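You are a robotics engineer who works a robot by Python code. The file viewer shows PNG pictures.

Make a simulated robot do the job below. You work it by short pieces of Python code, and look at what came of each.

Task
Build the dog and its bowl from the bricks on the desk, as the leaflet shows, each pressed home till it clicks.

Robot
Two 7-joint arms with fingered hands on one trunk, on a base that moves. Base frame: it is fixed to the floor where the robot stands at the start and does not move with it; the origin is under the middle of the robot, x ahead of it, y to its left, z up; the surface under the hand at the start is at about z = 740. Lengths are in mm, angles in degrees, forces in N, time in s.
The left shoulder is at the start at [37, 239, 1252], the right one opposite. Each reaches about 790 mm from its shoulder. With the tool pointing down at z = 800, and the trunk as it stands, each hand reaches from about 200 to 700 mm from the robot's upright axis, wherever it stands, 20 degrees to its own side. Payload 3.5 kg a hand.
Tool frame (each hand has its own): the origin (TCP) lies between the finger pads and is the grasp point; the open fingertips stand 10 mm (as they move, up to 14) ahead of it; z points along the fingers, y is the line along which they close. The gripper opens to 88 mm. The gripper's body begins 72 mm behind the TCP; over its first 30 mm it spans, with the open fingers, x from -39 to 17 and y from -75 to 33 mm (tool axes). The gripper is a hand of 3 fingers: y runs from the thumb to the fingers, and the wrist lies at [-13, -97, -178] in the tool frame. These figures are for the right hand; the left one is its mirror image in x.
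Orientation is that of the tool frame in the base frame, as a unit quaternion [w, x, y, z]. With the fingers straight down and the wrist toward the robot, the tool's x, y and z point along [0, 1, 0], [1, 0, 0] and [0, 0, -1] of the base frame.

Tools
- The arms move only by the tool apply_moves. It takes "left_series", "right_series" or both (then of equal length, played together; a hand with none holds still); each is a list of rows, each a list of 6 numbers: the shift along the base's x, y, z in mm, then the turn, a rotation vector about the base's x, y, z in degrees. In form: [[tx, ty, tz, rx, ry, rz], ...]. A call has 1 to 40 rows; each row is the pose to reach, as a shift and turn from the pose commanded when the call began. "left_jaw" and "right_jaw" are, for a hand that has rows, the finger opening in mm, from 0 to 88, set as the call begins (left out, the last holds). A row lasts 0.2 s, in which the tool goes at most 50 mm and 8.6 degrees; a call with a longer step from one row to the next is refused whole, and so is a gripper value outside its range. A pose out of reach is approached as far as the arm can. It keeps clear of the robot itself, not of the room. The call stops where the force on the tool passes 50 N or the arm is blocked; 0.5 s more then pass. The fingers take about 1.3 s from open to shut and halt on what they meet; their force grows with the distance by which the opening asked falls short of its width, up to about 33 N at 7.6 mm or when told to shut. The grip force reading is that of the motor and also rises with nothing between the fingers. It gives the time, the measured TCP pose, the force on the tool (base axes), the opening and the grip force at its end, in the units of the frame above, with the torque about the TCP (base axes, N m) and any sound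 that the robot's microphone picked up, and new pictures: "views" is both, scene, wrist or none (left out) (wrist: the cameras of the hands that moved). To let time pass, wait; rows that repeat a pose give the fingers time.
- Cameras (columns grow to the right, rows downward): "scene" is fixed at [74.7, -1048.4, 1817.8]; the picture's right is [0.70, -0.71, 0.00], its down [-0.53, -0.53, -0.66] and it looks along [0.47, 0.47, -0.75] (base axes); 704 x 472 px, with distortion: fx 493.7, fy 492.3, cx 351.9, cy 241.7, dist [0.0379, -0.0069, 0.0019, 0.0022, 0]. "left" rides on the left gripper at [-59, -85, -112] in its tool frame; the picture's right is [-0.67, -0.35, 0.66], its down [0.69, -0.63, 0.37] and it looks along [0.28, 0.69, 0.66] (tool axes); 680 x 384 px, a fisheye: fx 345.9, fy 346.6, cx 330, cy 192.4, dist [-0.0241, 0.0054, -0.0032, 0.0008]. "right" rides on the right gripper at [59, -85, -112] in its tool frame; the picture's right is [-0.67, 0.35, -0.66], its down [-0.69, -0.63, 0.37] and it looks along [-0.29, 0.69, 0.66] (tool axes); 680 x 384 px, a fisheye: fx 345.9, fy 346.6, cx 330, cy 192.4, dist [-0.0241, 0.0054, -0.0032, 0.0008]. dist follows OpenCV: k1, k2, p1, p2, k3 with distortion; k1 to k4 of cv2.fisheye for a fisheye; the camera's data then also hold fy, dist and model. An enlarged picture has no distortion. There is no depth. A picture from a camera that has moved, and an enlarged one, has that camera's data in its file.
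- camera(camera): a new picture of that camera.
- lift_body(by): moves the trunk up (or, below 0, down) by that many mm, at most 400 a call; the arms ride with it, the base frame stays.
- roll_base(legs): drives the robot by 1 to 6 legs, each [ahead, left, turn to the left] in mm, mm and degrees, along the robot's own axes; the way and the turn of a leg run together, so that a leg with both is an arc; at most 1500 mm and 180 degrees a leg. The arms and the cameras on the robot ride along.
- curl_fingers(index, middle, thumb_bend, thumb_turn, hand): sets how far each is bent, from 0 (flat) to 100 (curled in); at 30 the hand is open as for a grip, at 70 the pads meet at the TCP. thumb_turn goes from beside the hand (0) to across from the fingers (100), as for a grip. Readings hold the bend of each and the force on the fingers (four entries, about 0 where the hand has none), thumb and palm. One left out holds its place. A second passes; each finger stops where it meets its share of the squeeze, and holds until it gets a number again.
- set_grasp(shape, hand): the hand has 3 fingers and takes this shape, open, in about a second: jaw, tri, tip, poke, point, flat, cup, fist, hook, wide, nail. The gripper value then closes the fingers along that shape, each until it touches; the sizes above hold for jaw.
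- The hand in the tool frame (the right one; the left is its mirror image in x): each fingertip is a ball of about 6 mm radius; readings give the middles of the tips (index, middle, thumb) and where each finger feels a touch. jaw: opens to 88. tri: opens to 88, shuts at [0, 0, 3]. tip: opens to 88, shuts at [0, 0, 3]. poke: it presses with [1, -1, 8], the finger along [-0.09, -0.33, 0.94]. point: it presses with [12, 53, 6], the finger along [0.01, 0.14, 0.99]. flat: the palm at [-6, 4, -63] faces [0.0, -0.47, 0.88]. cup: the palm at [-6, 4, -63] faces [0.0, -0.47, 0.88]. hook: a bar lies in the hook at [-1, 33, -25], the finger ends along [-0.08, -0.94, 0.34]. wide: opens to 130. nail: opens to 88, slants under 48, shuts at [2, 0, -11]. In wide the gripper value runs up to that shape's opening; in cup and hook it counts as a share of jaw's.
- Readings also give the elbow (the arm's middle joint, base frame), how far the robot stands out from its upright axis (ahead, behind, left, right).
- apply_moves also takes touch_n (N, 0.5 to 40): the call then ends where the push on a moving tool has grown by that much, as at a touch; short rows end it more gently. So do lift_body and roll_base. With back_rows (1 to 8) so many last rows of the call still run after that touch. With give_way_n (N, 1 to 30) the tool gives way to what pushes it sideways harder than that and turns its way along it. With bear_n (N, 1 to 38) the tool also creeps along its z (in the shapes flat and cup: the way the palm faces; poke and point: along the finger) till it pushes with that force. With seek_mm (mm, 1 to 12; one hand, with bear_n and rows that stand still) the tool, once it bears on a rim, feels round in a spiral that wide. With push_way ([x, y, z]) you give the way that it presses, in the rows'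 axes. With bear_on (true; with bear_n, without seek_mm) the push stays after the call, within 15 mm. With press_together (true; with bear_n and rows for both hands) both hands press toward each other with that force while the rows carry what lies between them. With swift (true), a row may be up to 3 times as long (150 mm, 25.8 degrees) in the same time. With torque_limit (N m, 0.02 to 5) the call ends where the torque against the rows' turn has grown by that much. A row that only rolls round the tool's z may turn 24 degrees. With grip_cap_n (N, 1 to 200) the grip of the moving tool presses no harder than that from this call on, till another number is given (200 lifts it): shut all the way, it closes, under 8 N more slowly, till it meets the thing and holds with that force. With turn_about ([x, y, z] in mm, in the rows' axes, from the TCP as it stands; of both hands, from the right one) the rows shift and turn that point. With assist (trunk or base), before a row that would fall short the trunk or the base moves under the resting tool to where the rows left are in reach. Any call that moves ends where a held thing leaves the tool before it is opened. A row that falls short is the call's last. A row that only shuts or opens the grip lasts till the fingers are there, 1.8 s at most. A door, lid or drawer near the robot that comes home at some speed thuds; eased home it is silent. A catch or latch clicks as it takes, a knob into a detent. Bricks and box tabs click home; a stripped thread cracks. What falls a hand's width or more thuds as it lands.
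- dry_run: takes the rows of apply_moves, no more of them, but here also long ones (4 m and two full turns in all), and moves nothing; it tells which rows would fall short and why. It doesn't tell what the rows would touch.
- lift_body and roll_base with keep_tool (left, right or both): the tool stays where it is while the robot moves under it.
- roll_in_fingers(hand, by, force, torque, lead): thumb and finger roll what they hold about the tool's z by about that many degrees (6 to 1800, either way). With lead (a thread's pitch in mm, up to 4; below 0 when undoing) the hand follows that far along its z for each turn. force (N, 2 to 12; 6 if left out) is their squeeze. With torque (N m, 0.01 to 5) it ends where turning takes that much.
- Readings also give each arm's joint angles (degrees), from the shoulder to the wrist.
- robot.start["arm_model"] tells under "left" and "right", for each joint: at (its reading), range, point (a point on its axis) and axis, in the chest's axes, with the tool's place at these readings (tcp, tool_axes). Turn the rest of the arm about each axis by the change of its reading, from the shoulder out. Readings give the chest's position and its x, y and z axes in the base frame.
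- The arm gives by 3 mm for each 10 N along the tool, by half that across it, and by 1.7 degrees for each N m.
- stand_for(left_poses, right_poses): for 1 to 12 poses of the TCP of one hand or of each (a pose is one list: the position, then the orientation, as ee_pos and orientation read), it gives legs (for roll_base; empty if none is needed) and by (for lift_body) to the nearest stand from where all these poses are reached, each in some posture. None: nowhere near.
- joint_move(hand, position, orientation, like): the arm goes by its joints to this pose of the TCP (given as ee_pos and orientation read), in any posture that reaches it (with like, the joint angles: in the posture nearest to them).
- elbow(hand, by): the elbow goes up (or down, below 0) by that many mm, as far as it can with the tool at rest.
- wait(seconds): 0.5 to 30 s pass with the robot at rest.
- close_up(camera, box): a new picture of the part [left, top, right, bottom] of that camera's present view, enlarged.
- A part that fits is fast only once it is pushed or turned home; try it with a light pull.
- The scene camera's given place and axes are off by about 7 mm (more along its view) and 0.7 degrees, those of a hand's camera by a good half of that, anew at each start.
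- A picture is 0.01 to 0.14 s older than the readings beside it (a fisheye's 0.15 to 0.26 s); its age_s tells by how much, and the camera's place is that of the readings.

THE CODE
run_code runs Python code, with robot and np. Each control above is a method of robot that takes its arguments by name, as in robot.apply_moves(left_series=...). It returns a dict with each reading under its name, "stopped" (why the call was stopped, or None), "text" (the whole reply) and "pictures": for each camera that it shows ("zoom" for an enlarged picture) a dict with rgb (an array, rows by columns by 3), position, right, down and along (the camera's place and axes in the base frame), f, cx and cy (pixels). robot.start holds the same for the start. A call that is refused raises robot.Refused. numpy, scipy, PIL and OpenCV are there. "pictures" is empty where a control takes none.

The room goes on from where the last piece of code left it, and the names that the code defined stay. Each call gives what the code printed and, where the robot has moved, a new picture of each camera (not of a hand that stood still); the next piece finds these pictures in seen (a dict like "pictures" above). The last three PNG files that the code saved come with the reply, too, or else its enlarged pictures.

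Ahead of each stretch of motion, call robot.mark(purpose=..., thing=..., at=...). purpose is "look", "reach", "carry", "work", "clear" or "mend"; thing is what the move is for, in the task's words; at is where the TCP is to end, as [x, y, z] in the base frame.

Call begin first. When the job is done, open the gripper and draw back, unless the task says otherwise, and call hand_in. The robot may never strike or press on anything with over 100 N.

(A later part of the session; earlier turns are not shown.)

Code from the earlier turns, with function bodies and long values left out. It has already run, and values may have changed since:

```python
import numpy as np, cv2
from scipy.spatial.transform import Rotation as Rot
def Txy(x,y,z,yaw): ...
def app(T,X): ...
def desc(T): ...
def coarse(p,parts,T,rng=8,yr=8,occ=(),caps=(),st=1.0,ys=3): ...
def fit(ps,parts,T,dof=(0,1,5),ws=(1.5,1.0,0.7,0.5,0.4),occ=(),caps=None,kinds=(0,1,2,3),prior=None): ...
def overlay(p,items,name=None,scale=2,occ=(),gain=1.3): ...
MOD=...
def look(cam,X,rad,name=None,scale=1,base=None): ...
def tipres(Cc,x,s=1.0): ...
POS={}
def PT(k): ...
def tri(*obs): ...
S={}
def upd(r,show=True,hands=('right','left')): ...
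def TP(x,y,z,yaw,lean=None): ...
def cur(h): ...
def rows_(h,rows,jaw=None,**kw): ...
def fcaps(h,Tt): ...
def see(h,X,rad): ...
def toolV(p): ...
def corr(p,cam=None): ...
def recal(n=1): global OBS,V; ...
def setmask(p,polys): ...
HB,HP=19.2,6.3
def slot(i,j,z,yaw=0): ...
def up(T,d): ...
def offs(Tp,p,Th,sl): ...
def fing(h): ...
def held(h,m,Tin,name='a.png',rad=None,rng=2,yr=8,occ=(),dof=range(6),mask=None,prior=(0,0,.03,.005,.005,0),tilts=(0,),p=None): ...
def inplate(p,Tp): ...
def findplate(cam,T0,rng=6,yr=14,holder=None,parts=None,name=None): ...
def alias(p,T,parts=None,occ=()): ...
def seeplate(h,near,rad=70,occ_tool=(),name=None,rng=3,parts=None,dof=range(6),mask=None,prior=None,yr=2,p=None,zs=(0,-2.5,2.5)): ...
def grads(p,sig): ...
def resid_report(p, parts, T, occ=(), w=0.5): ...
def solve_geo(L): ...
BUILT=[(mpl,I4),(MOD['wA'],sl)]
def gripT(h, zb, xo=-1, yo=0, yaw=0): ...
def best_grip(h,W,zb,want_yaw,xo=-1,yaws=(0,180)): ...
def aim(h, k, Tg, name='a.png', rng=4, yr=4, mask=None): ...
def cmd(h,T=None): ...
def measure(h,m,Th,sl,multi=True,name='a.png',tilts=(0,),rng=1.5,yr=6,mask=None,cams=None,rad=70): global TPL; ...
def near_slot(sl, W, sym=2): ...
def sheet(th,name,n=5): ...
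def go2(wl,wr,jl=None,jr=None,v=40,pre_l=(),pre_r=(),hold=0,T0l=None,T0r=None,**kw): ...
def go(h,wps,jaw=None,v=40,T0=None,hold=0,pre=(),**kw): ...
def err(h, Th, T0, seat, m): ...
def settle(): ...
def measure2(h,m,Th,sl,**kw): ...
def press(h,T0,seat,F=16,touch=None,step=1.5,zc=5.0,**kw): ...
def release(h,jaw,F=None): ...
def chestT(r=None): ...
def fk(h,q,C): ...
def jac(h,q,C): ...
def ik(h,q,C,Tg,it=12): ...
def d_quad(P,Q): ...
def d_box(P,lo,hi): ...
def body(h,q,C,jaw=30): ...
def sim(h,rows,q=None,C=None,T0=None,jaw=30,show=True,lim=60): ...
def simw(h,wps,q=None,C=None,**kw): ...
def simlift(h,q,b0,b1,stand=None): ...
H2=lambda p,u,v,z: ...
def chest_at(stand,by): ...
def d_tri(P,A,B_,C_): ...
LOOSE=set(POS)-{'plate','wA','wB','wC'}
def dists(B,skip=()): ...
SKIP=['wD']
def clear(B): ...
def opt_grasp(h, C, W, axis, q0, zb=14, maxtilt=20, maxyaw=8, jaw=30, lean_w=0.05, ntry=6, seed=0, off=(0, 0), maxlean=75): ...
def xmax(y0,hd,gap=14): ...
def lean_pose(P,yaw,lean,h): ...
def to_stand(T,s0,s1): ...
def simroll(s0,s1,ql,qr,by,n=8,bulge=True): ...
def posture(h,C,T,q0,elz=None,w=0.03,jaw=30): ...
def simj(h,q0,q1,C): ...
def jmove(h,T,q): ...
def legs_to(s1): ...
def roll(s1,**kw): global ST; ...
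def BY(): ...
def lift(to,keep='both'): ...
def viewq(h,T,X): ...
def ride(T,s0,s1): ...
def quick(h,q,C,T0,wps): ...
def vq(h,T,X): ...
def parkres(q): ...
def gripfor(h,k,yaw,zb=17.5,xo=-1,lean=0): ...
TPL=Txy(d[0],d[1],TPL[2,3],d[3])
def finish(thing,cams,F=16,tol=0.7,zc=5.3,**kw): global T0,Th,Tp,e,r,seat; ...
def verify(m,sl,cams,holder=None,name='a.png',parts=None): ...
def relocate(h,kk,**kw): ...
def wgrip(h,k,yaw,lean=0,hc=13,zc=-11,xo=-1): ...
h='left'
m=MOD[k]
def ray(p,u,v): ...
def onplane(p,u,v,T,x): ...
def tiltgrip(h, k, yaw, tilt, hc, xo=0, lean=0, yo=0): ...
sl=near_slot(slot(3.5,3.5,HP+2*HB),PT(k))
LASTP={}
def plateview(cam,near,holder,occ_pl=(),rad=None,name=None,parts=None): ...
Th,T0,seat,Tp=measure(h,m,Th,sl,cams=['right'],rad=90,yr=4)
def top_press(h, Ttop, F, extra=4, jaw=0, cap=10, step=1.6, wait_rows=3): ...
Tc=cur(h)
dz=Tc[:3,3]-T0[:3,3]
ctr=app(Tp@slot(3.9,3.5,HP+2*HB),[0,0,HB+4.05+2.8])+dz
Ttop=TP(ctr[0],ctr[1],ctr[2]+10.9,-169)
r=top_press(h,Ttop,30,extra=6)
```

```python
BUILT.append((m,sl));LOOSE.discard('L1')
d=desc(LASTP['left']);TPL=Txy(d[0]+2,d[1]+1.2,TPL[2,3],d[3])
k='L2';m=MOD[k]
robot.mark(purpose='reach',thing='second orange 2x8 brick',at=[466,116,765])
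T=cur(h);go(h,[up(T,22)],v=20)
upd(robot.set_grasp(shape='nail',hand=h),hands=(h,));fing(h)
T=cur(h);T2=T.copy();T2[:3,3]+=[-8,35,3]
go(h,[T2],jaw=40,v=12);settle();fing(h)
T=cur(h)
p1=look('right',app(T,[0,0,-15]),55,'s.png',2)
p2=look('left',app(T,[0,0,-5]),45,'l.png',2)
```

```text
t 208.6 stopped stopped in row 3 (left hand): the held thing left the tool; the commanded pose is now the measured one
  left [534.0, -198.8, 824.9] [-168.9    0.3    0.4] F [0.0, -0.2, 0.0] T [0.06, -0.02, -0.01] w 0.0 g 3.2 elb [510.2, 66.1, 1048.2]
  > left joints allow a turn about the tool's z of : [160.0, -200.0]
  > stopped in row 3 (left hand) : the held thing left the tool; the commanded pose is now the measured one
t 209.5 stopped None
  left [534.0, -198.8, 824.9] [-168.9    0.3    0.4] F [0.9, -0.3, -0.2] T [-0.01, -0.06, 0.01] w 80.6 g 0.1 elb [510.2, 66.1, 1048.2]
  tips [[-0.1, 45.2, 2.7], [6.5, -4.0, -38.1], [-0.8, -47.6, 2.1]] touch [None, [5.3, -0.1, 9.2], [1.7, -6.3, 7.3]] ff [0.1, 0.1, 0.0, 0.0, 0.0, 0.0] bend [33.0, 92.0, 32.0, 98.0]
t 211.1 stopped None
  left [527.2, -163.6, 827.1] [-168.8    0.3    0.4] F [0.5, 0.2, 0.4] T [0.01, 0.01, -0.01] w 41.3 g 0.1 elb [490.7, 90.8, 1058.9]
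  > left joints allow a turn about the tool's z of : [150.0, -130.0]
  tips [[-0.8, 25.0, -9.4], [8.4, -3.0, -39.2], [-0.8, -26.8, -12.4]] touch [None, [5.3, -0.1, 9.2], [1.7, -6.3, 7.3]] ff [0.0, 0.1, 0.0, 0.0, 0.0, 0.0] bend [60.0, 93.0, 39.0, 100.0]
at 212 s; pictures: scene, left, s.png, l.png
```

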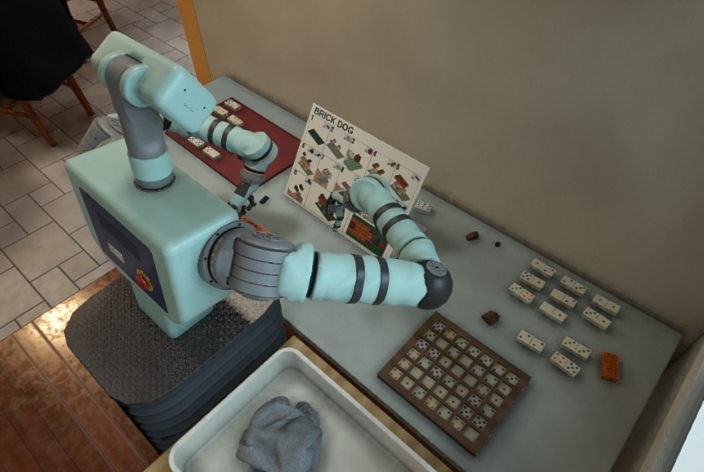

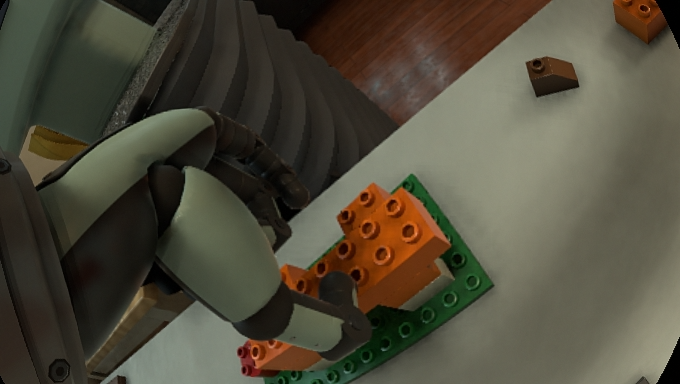

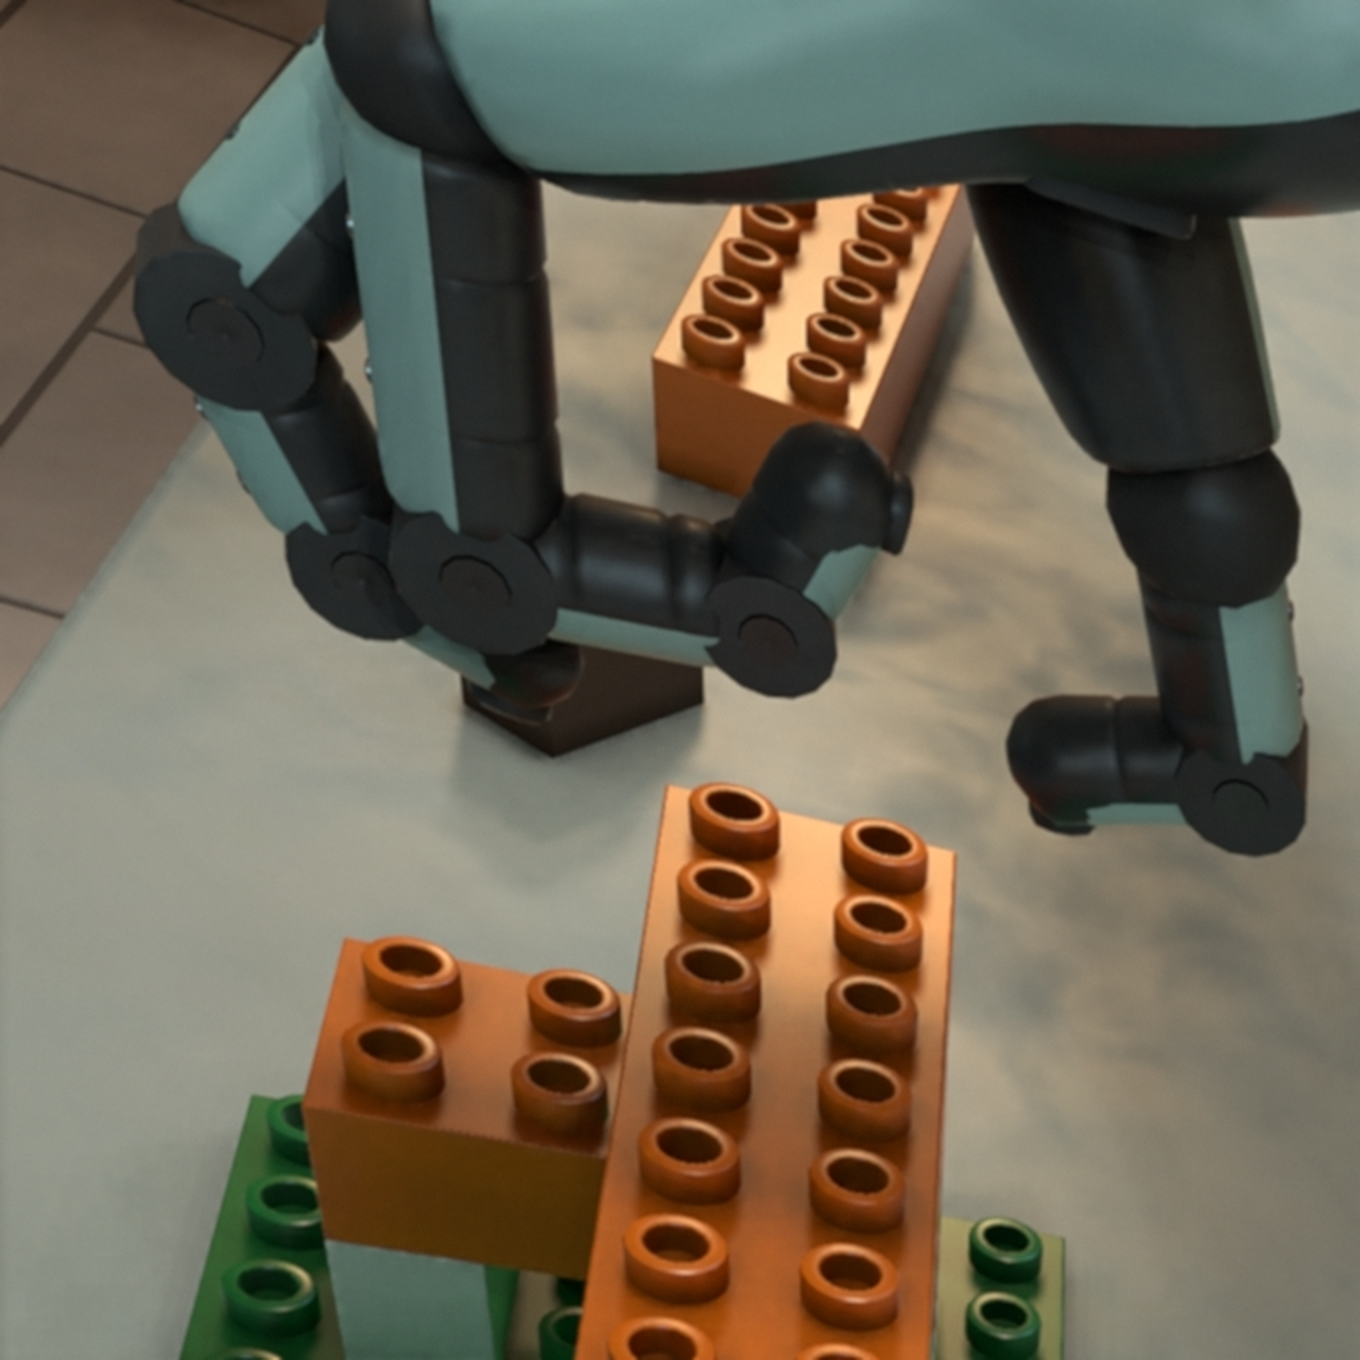

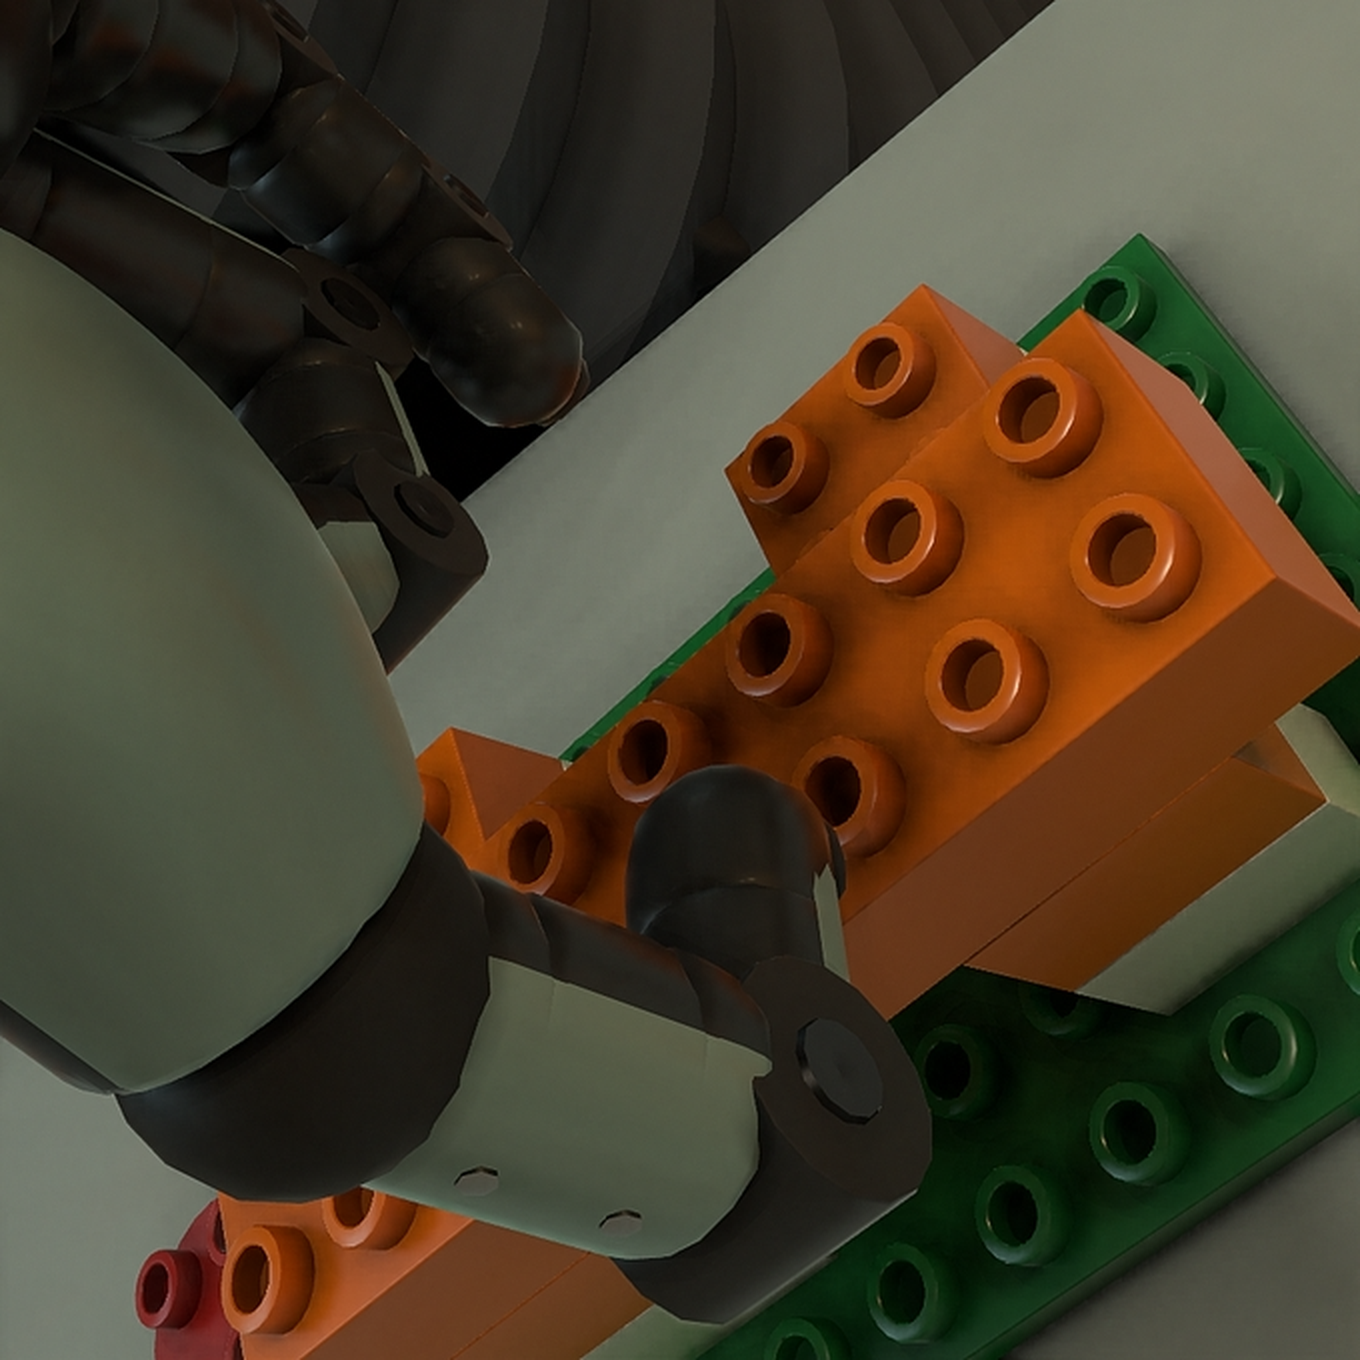

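```python
Ti=np.linalg.inv(T);print('cam in tool',app(Ti,p1['position']).round(1))
for nm,(u,v),x in [('thumb ball',(1057,747),-0.8),('nail front',(1030,806),-0.8),('nail near rim',(1070,833),3.2),('IP disc',(1241,800),6),('index ball',(535,660),-0.8),('index nail front',(552,713),-0.8),('DIP disc',(358,578),6)]:
    print(nm,onplane(p1,u/2,v/2,T,x))
p3=look('right',app(T,[0,-27,-10]),24,'s.png',1)
p4=look('right',app(T,[0,25,-8]),24,'l.png',1)
q_,T_=plateview('right',TPL[:3,3],'left')
```

```text
cam in tool [ 304.5  -10.8 -192.1]
thumb ball [ -0.8 -27.7 -13.7]
nail front [ -0.8 -25.3  -5.8]
nail near rim [  3.2 -29.3  -6.1]
IP disc [  6.  -46.3 -16.5]
index ball [-0.8 21.5 -9.6]
index nail front [-0.8 20.4 -4.1]
DIP disc [  6.  35. -18.]
right plate [523.35, -226.16, 739.83, -80.89, 0.16, 0.19] 0.11 4755 5204
at 212 s; pictures: s.png, l.png
```

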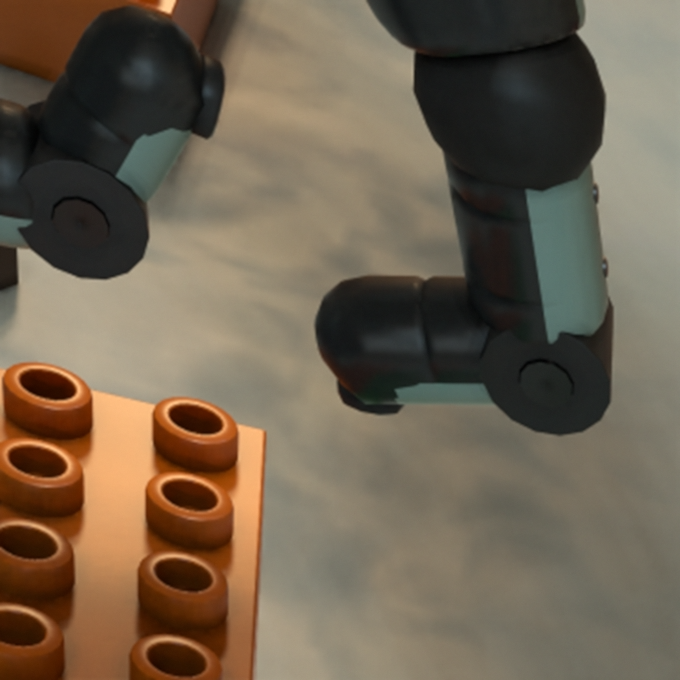

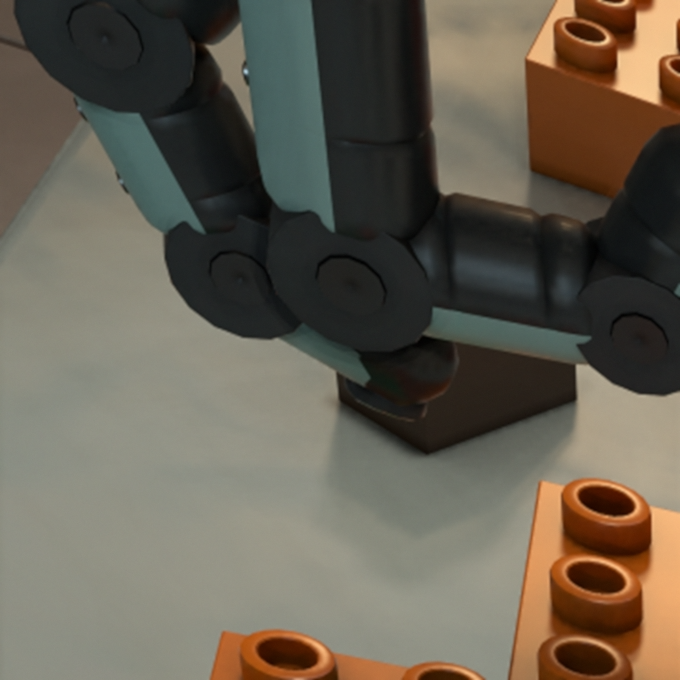

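```python
def rimgrip(h,k,yaw,tilt,thumb,hth,out):
    # thumb ball centre (tool coords) goes hth over the piece's top and 'out' outside its wall
    m_=MOD[k];Tt=tiltgrip(h,k,yaw,tilt,0)[1];W=PT(k);y=np.array([np.cos(np.radians(yaw)),np.sin(np.radians(yaw)),0])
    Tt[:3,3]=app(W,[0,0,m_.h+hth])-y*(m_.b+out)-Tt[:3,:3]@np.array(thumb)
    return np.linalg.inv(Tt)@W,Tt
Tg,Tt=rimgrip(h,k,POS[k][2]-90,10,[-0.8,-20.6,-12.2],4.2,3.0)
print(desc(Tt),app(np.linalg.inv(Tg),[[-0.8,-20.6,-12.2],[-0.8,19,-9.3]]).round(1))
SKIP[:]=['L2'];T=cur(h)
wp=[up(TP(490,20,825,-175),0),up(Tt,25)];simw(h,wp,jaw=36)
go(h,wp,jaw=36);settle();fing(h)
T0,Tt=aim(h,k,Tg,rng=5,yr=3)
```

```text
[466.81, 115.38, 746.53, -87.85, 0.0, -170.0] [[ -0.   18.7  23.4]
 [ -0.  -19.8  13.7]]
left ikerr 0.1 elbow [ 321.  190. 1139.] wrist [532. 105. 963.] q [  20.   89.  -51.  110.  115.  -93. -127.] {'ear1': (49, 'finger'), 'build': (12, 'finger')}
t 214.5 stopped None
  left [466.5, 115.5, 772.6] [-1.779e+02  1.010e+01 -1.000e-01] F [-0.2, 0.3, 0.6] T [0.03, -0.01, 0.0] w 37.2 g 0.1 elb [321.8, 188.9, 1148.7]
  > left joints allow a turn about the tool's z of : [110.0, -360.0]
  tips [[-0.8, 24.1, -10.2], [8.4, -3.0, -39.2], [-1.3, -25.0, -12.8]] touch [None, [5.3, -0.1, 9.2], [1.7, -6.3, 7.3]] ff [0.0, 0.0, 0.0, 0.0, 0.0, 0.1] bend [62.0, 93.0, 41.0, 100.0]
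L2 [468.25, 117.15, 738.9, -87.82, 0.0, 0.0] d [2.04 0.99 0.17] 0.066 718 820
at 215 s; pictures: scene, left, a.png
```

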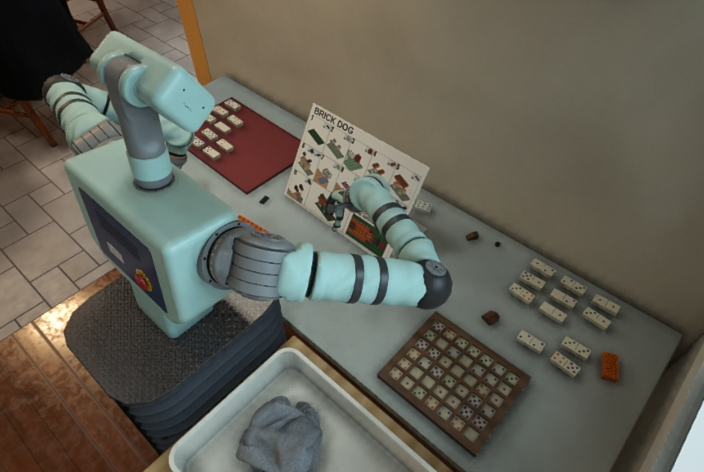

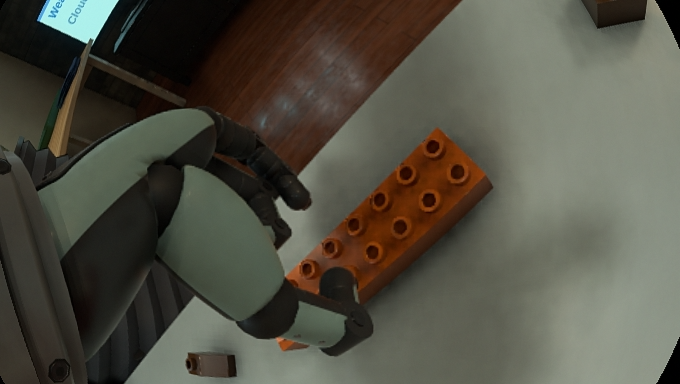

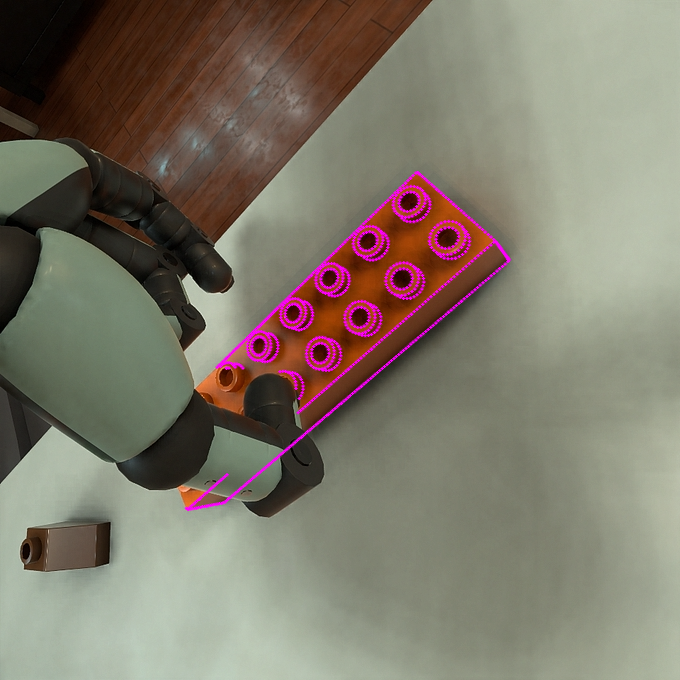

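```python
Tp1=TP(527.2,-163.6,827.1,-168.8)
for nm,(u,v),x in [('thumb ball',(1057,747),-0.8),('mid ball',(828,485),8.4),('mid PIP',(475,580),15.5),('mid PIP low',(500,653),15.5),('mid DIP',(767,635),15),('mid DIP low',(785,696),15)]:
    P=onplane(p1,u/2,v/2,Tp1,x);print(nm,P,'in piece frame',app(np.linalg.inv(Tg),P+[0,0.9,1.3]).round(1))
```

```text
thumb ball [ -0.8 -27.7 -13.6] in piece frame [-0.  24.8 24.6]
mid ball [  8.4  -5.3 -40.6] in piece frame [ 9.2 -1.9 47.3]
mid PIP [ 15.5  24.2 -26.1] in piece frame [ 16.3 -28.5  27.9]
mid PIP low [ 15.5  22.7 -19.2] in piece frame [ 16.3 -25.8  21.3]
mid DIP [ 15.   -0.1 -27.5] in piece frame [15.8 -4.8 33.5]
mid DIP low [ 15.   -1.6 -21.4] in piece frame [15.8 -2.2 27.7]
at 215 s; pictures: none, as the robot has not moved
```

```python
Tg,_=rimgrip(h,k,POS[k][2]-90,10,[-1.0,-20.6,-12.6],4.0,3.0)
T0,Tt=aim(h,k,Tg,rng=5,yr=3,name=None)
go(h,Tt,T0=T0,v=12)
rows_(h,[[0,0,0]],jaw=0,grip_cap_n=7)
settle();fing(h)
Th,ph=held(h,m,Tg,yr=4,name='a.png')
print('tips in piece',app(np.linalg.inv(Th),np.array(S[h+'_fingertips'])[[0,2]]).round(1))
look('left',app(cur(h),[0,-5,-10]),32,'l.png',2);
```

```text
L2 [468.25, 117.15, 738.9, -87.82, 0.0, 0.0] d [2.04 0.99 0.17] 0.064 719 820
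t 216.1 stopped None
  left [470.8, 115.0, 745.1] [-1.779e+02  1.010e+01  1.000e-01] F [0.0, 0.5, 1.0] T [-0.03, 0.02, 0.02] w 37.2 g 0.0 elb [326.7, 187.3, 1119.5]
  > left_touch : [None, [7.8, 7.3, -19.2], None]
  > left joints allow a turn about the tool's z of : [150.0, -360.0]
t 217.4 stopped None
  left [469.0, 114.9, 746.8] [-178.    10.1    0. ] F [1.4, 0.2, 2.2] T [-0.02, 0.04, -0.04] w 26.9 g 6.8 elb [324.4, 189.8, 1123.5]
  > left_mean force : [0.24, 0.27, 1.33]
  > left_touch : [[0.9, 15.7, -5.9], None, [-0.5, -17.5, -10.5]]
  > right_mean force : [0.18, -0.01, -0.09]
  > left joints allow a turn about the tool's z of : [150.0, -360.0]
  tips [[-2.1, 18.5, -10.1], [6.8, -3.3, -46.8], [-0.3, -22.2, -11.1]] touch [[0.7, 15.3, -5.9], None, [-1.4, -18.1, -8.0]] ff [6.9, 0.0, 0.0, 0.1, 8.0, 0.0] bend [70.0, 99.0, 49.0, 100.0]
held: world [466.17, 117.45, 738.93, -87.7, -0.3, -0.27] tool [-1.84, 2.78, 7.6, -0.24, 0.2, 169.64] 0.07 643 746 0.0512
tips in piece [[ -0.3 -18.6  14.6]
 [  1.7  21.2  22.9]]
at 218 s; pictures: scene, left, a.png, l.png
```

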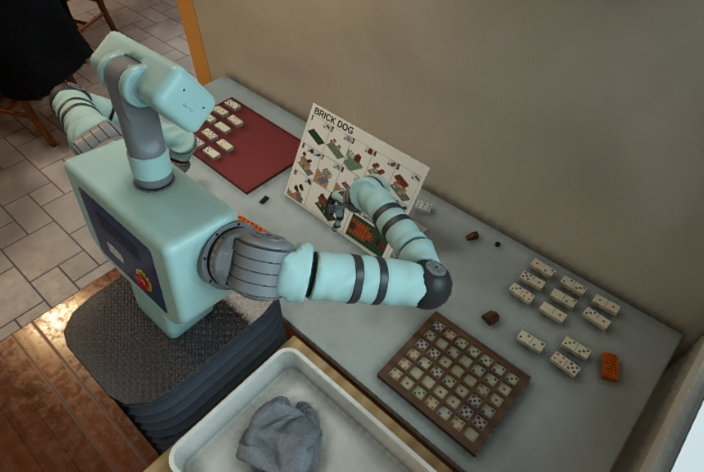

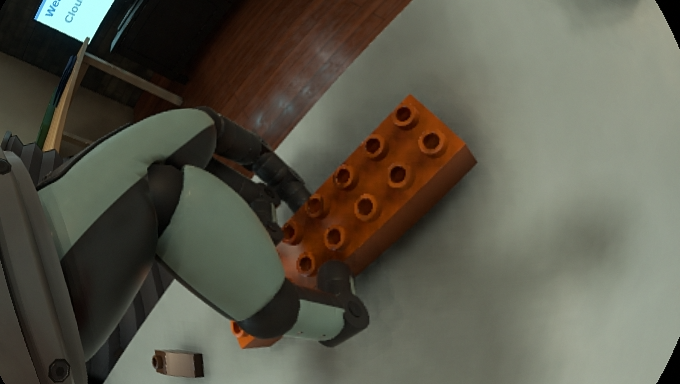

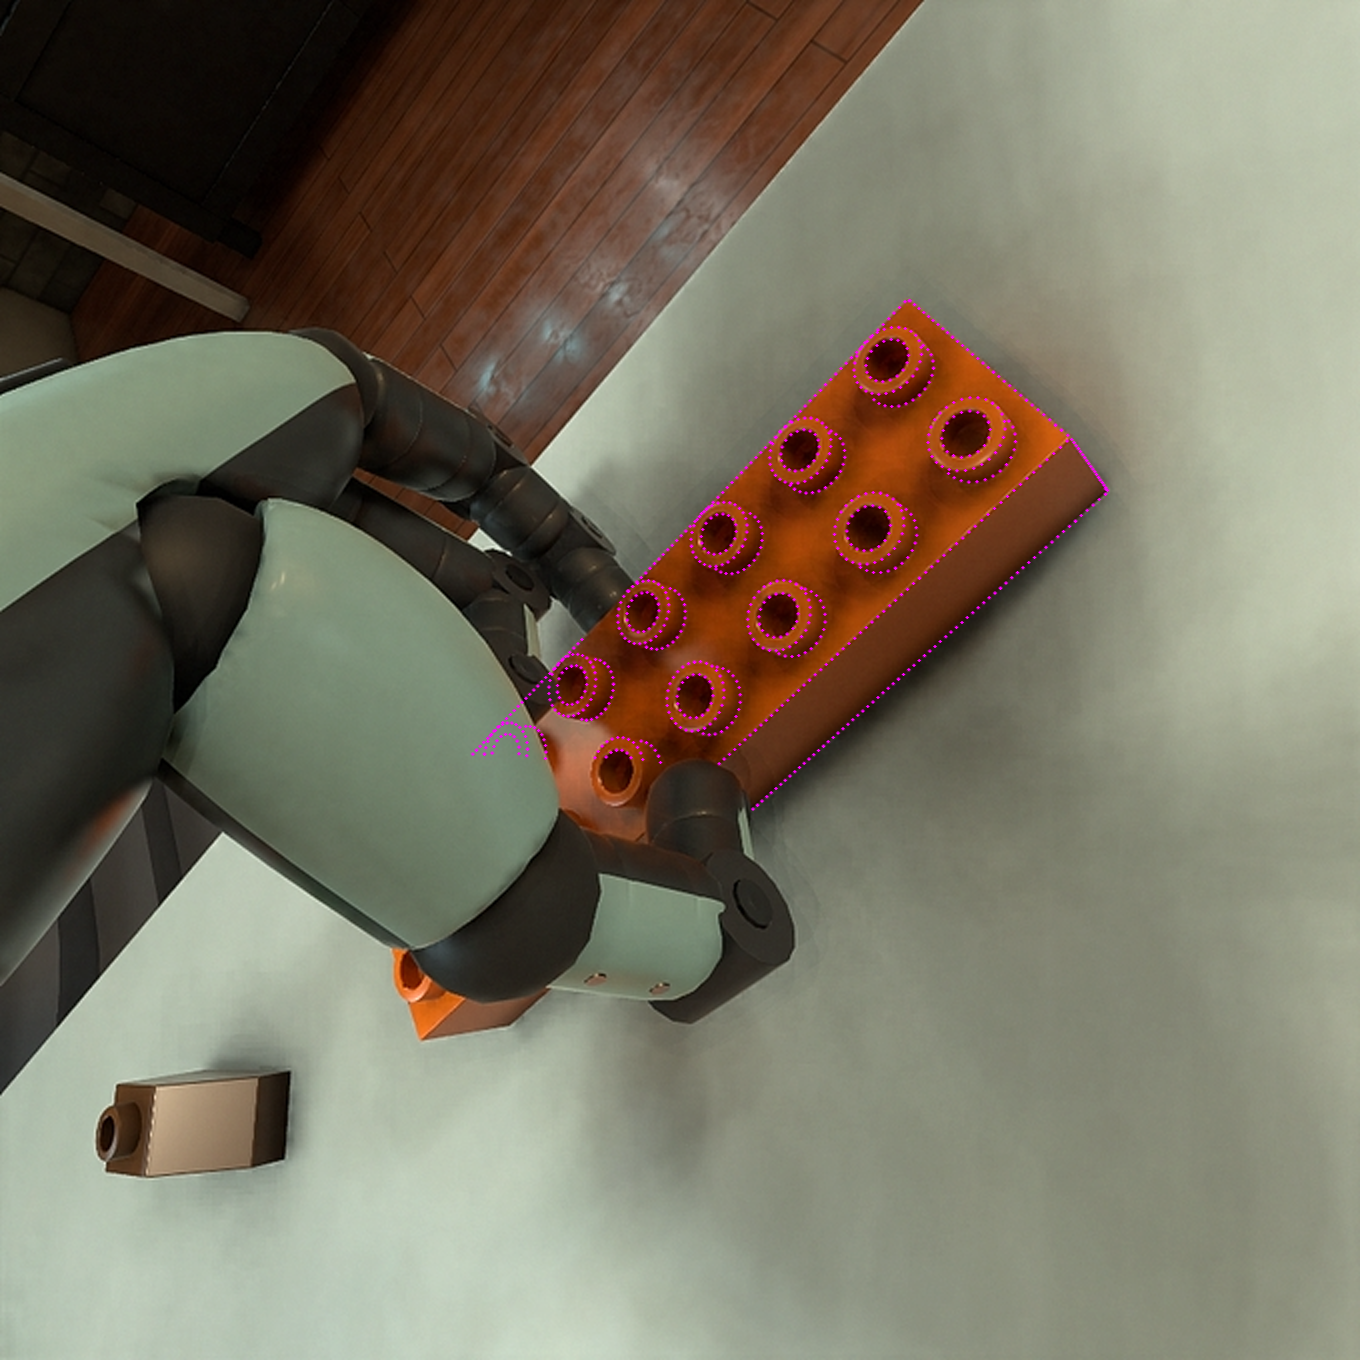

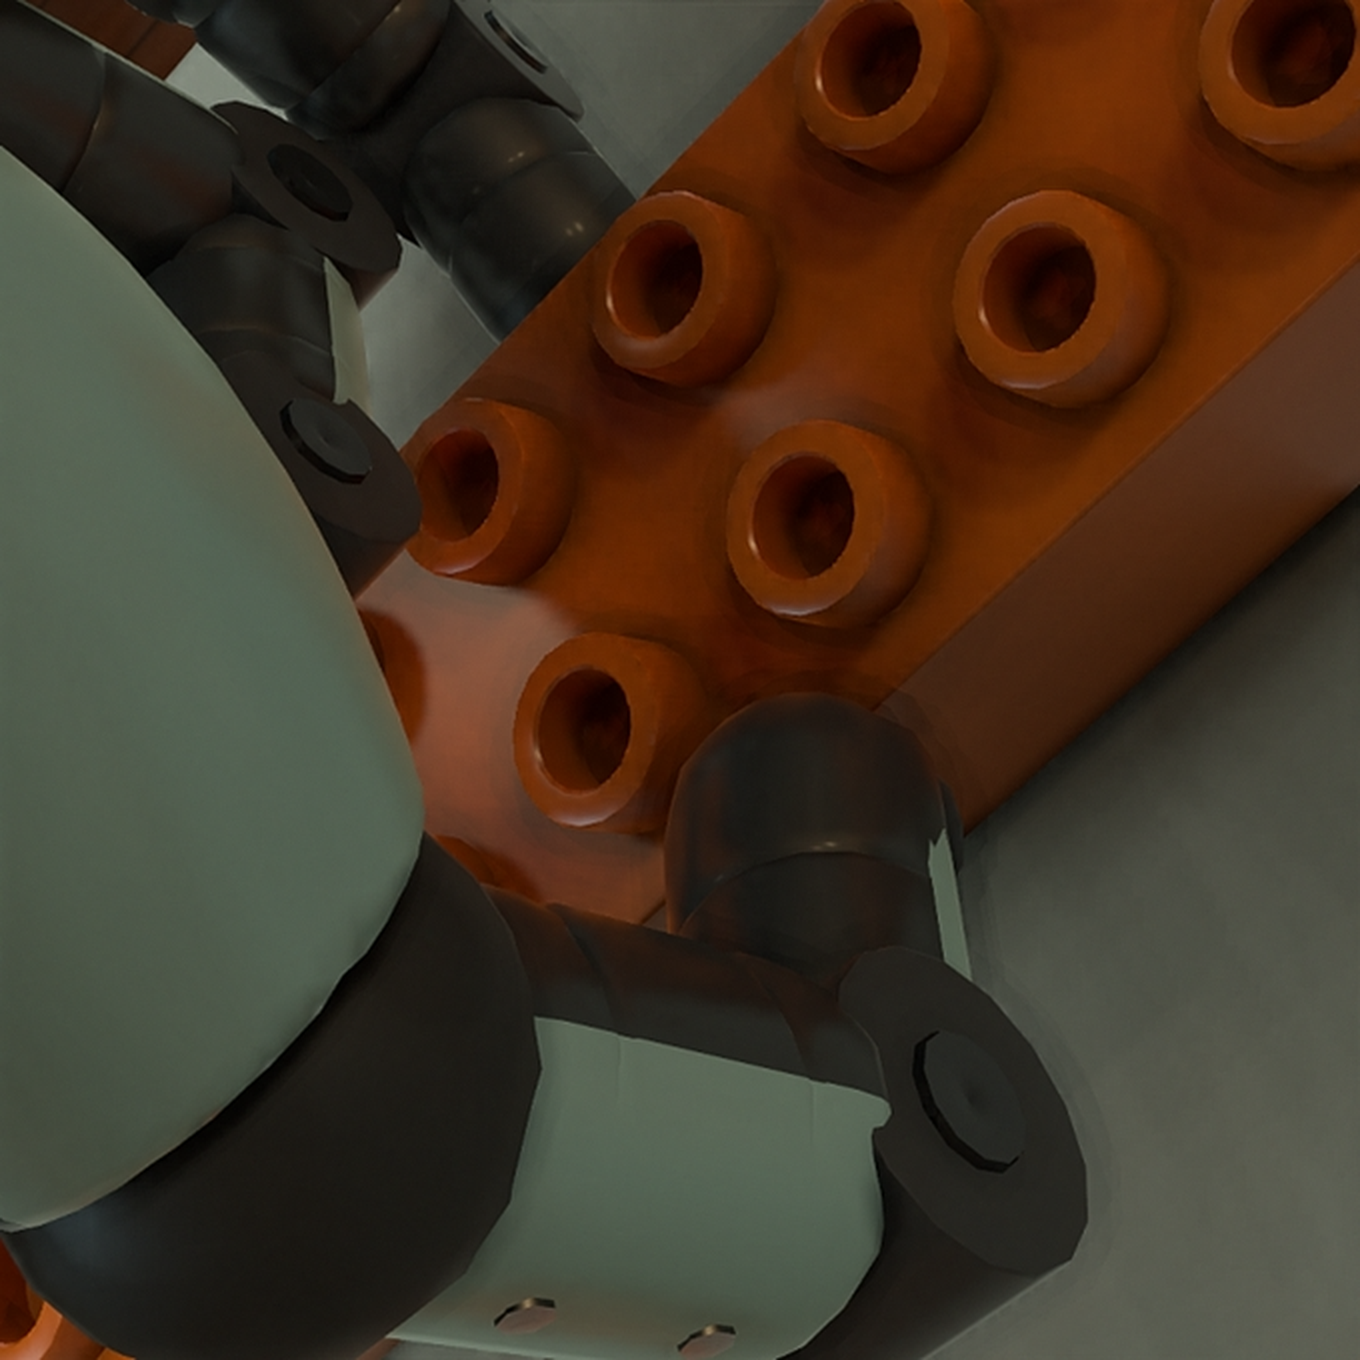

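```python
sl=near_slot(slot(3.5,1.5,HP+2*HB),cur(h)@Th);seat=TPL@sl@np.linalg.inv(Th)
robot.mark(purpose='carry',thing='second orange 2x8 brick onto the back',at=[float(v) for v in seat[:3,3]])
rows_(h,[[0,0,3],[0,0,8]]);settle();fing(h)
Th,ph=held(h,m,Th,yr=6,tilts=(0,-8,8),name='a.png')
print('tips in piece',app(np.linalg.inv(Th),np.array(S[h+'_fingertips'])[[0,2]]).round(1))
```

```text
t 218.5 stopped None
  left [469.2, 115.4, 753.2] [-1.779e+02  1.010e+01 -1.000e-01] F [-0.3, -0.1, -0.2] T [0.0, 0.02, 0.01] w 26.0 g 7.1 elb [321.6, 190.3, 1128.4]
  > left_touch : [[0.1, 15.1, -7.5], None, [-0.6, -18.2, -9.2]]
  > left joints allow a turn about the tool's z of : [150.0, -360.0]
  tips [[-2.1, 18.5, -10.1], [7.5, -1.8, -48.7], [-1.0, -21.0, -11.6]] touch [[-0.1, 15.0, -6.8], None, [-1.3, -17.3, -9.3]] ff [6.1, 0.0, 0.1, 0.0, 5.8, 0.0] bend [69.0, 100.0, 50.0, 100.0]
held: world [467.19, 117.41, 745.47, -86.85, -0.49, 0.39] tool [-1.76, 3.19, 8.28, -1.02, 0.28, 170.3] 0.073 638 734 0.051
tips in piece [[ -0.5 -18.2  15.5]
 [  1.3  20.5  23.7]]
at 219 s; pictures: scene, left, a.png
```

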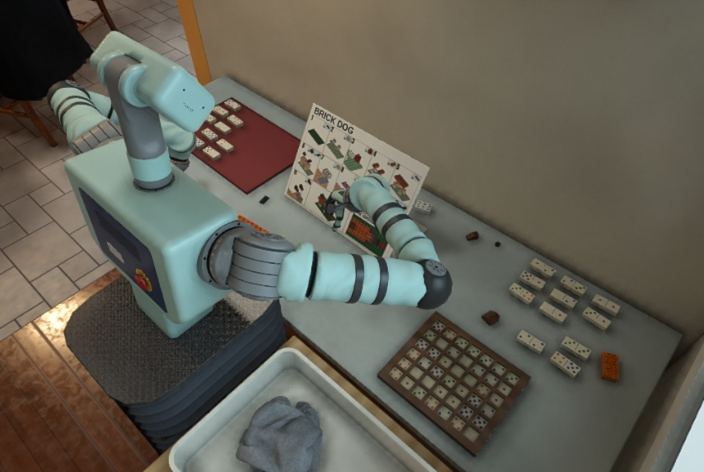

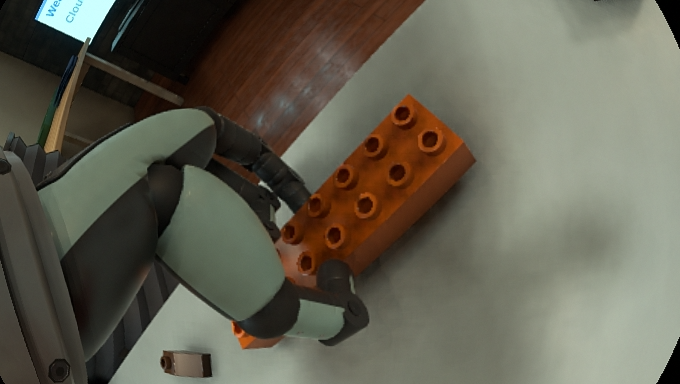

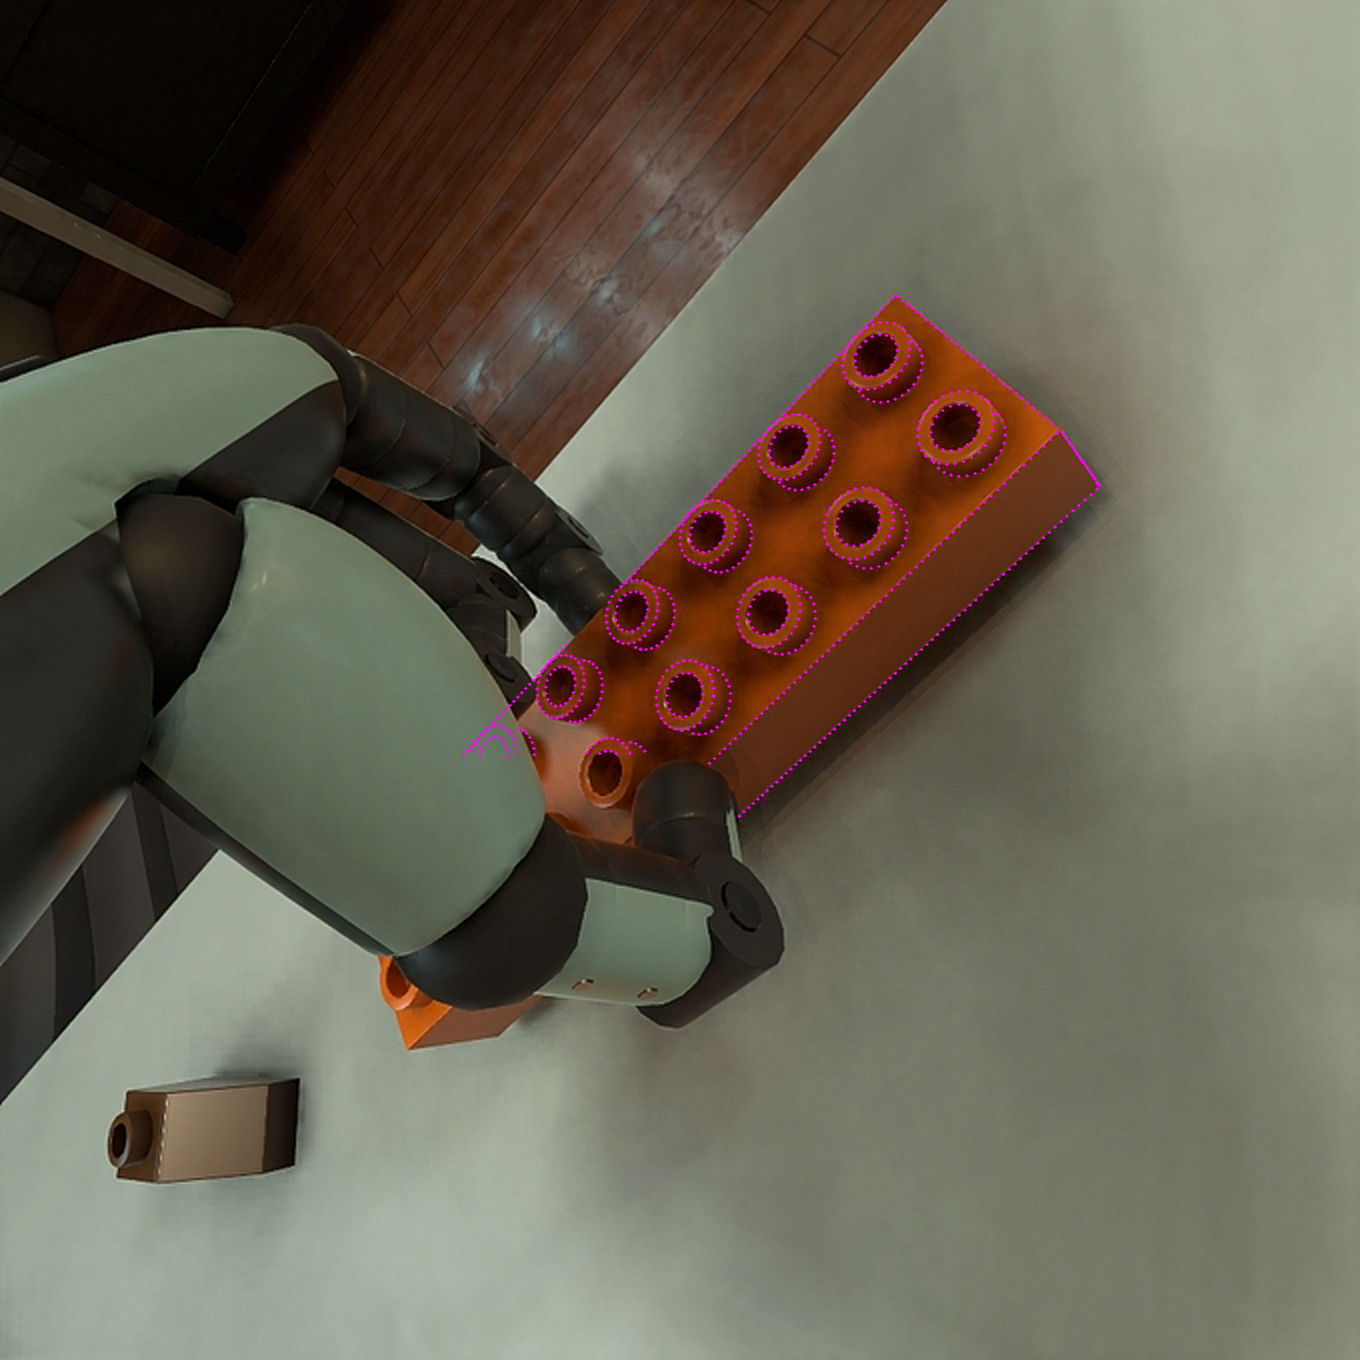

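```python
upd(robot.wait(seconds=1.0),False)
Th2,ph=held(h,m,Th,yr=4,name=None)
dzz=Th2[2,3]-Th[2,3];Th=Th2;print('creep',round(dzz,2))
d=desc(LASTP['left']);TPL=Txy(d[0],d[1],TPL[2,3],d[3])
seat=TPL@sl@np.linalg.inv(Th)
def shj(T,dj,dz=0,di=0):
    T=T.copy();T[:3,3]+=TPL[:3,1]*dj+TPL[:3,0]*di+[0,0,dz];return T
T=cur(h);wp=[up(T,45),shj(seat,-14,35,-60),shj(seat,-9,32),shj(seat,-6,13)]
simw(h,wp,jaw=30)
if abs(dzz)<0.3:
    go(h,wp,v=32);fing(h)
    Th,T0,seat,Tp,e=measure2(h,m,Th,sl,cams=['right'],rad=90,yr=6,tilts=(0,-5,5))
```

```text
held: world [467.28, 117.46, 745.52, -86.88, -0.46, 0.41] tool [-1.79, 3.22, 8.3, -1.0, 0.26, 170.31] 0.074 640 734 0.0513
creep 0.03
left ikerr 0.1 elbow [ 490.   70. 1024.] wrist [ 561. -207.  998.] q [  51.   47.  -70.  123.  118. -108.  -57.] {'ear1': (36, 'finger'), 'build': (-7, 'finger')}
t 223.3 stopped None
  left [492.7, -203.2, 805.8] [-171.7    9.3   -0.5] F [-0.2, -0.3, 0.3] T [0.02, 0.0, -0.01] w 25.3 g 6.6 elb [485.2, 70.8, 1024.2]
  > left_touch : [[0.2, 15.9, -6.2], None, [0.2, -16.6, -6.0]]
  > left joints allow a turn about the tool's z of : [190.0, -110.0]
  tips [[-2.1, 18.5, -10.1], [7.5, -1.8, -48.7], [-1.0, -21.0, -11.6]] touch [[0.2, 15.9, -6.2], None, [0.2, -16.6, -6.0]] ff [5.7, 0.0, 0.0, 0.0, 6.2, 0.0] bend [70.0, 100.0, 50.0, 100.0]
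plate [517.48, -228.22, 740.21, -80.82, -0.15, -0.08] 0.112 2635 3165 age 0.19
held: world [489.75, -201.39, 797.83, -81.56, -4.19, -3.28] tool [-0.61, 3.52, 9.65, -0.8, 4.61, 167.27] 0.065 662 728 0.0525
 single brick - seat: xyz [-6.87 -2.33 12.97] rot [-4.49  2.54 -0.86]
right plate [521.15, -227.0, 739.99, -80.81, -0.01, 0.19] 0.146 2624 3096
 multi 0.101 brick - seat: xyz [-6.67 -2.19 13.31] rot [-4.34  2.41 -0.95]
 miss,zmin,zmax [7.83, 9.08, 17.53] F [0.2, -0.5, -0.1]
at 224 s; pictures: scene, left, a.png
```

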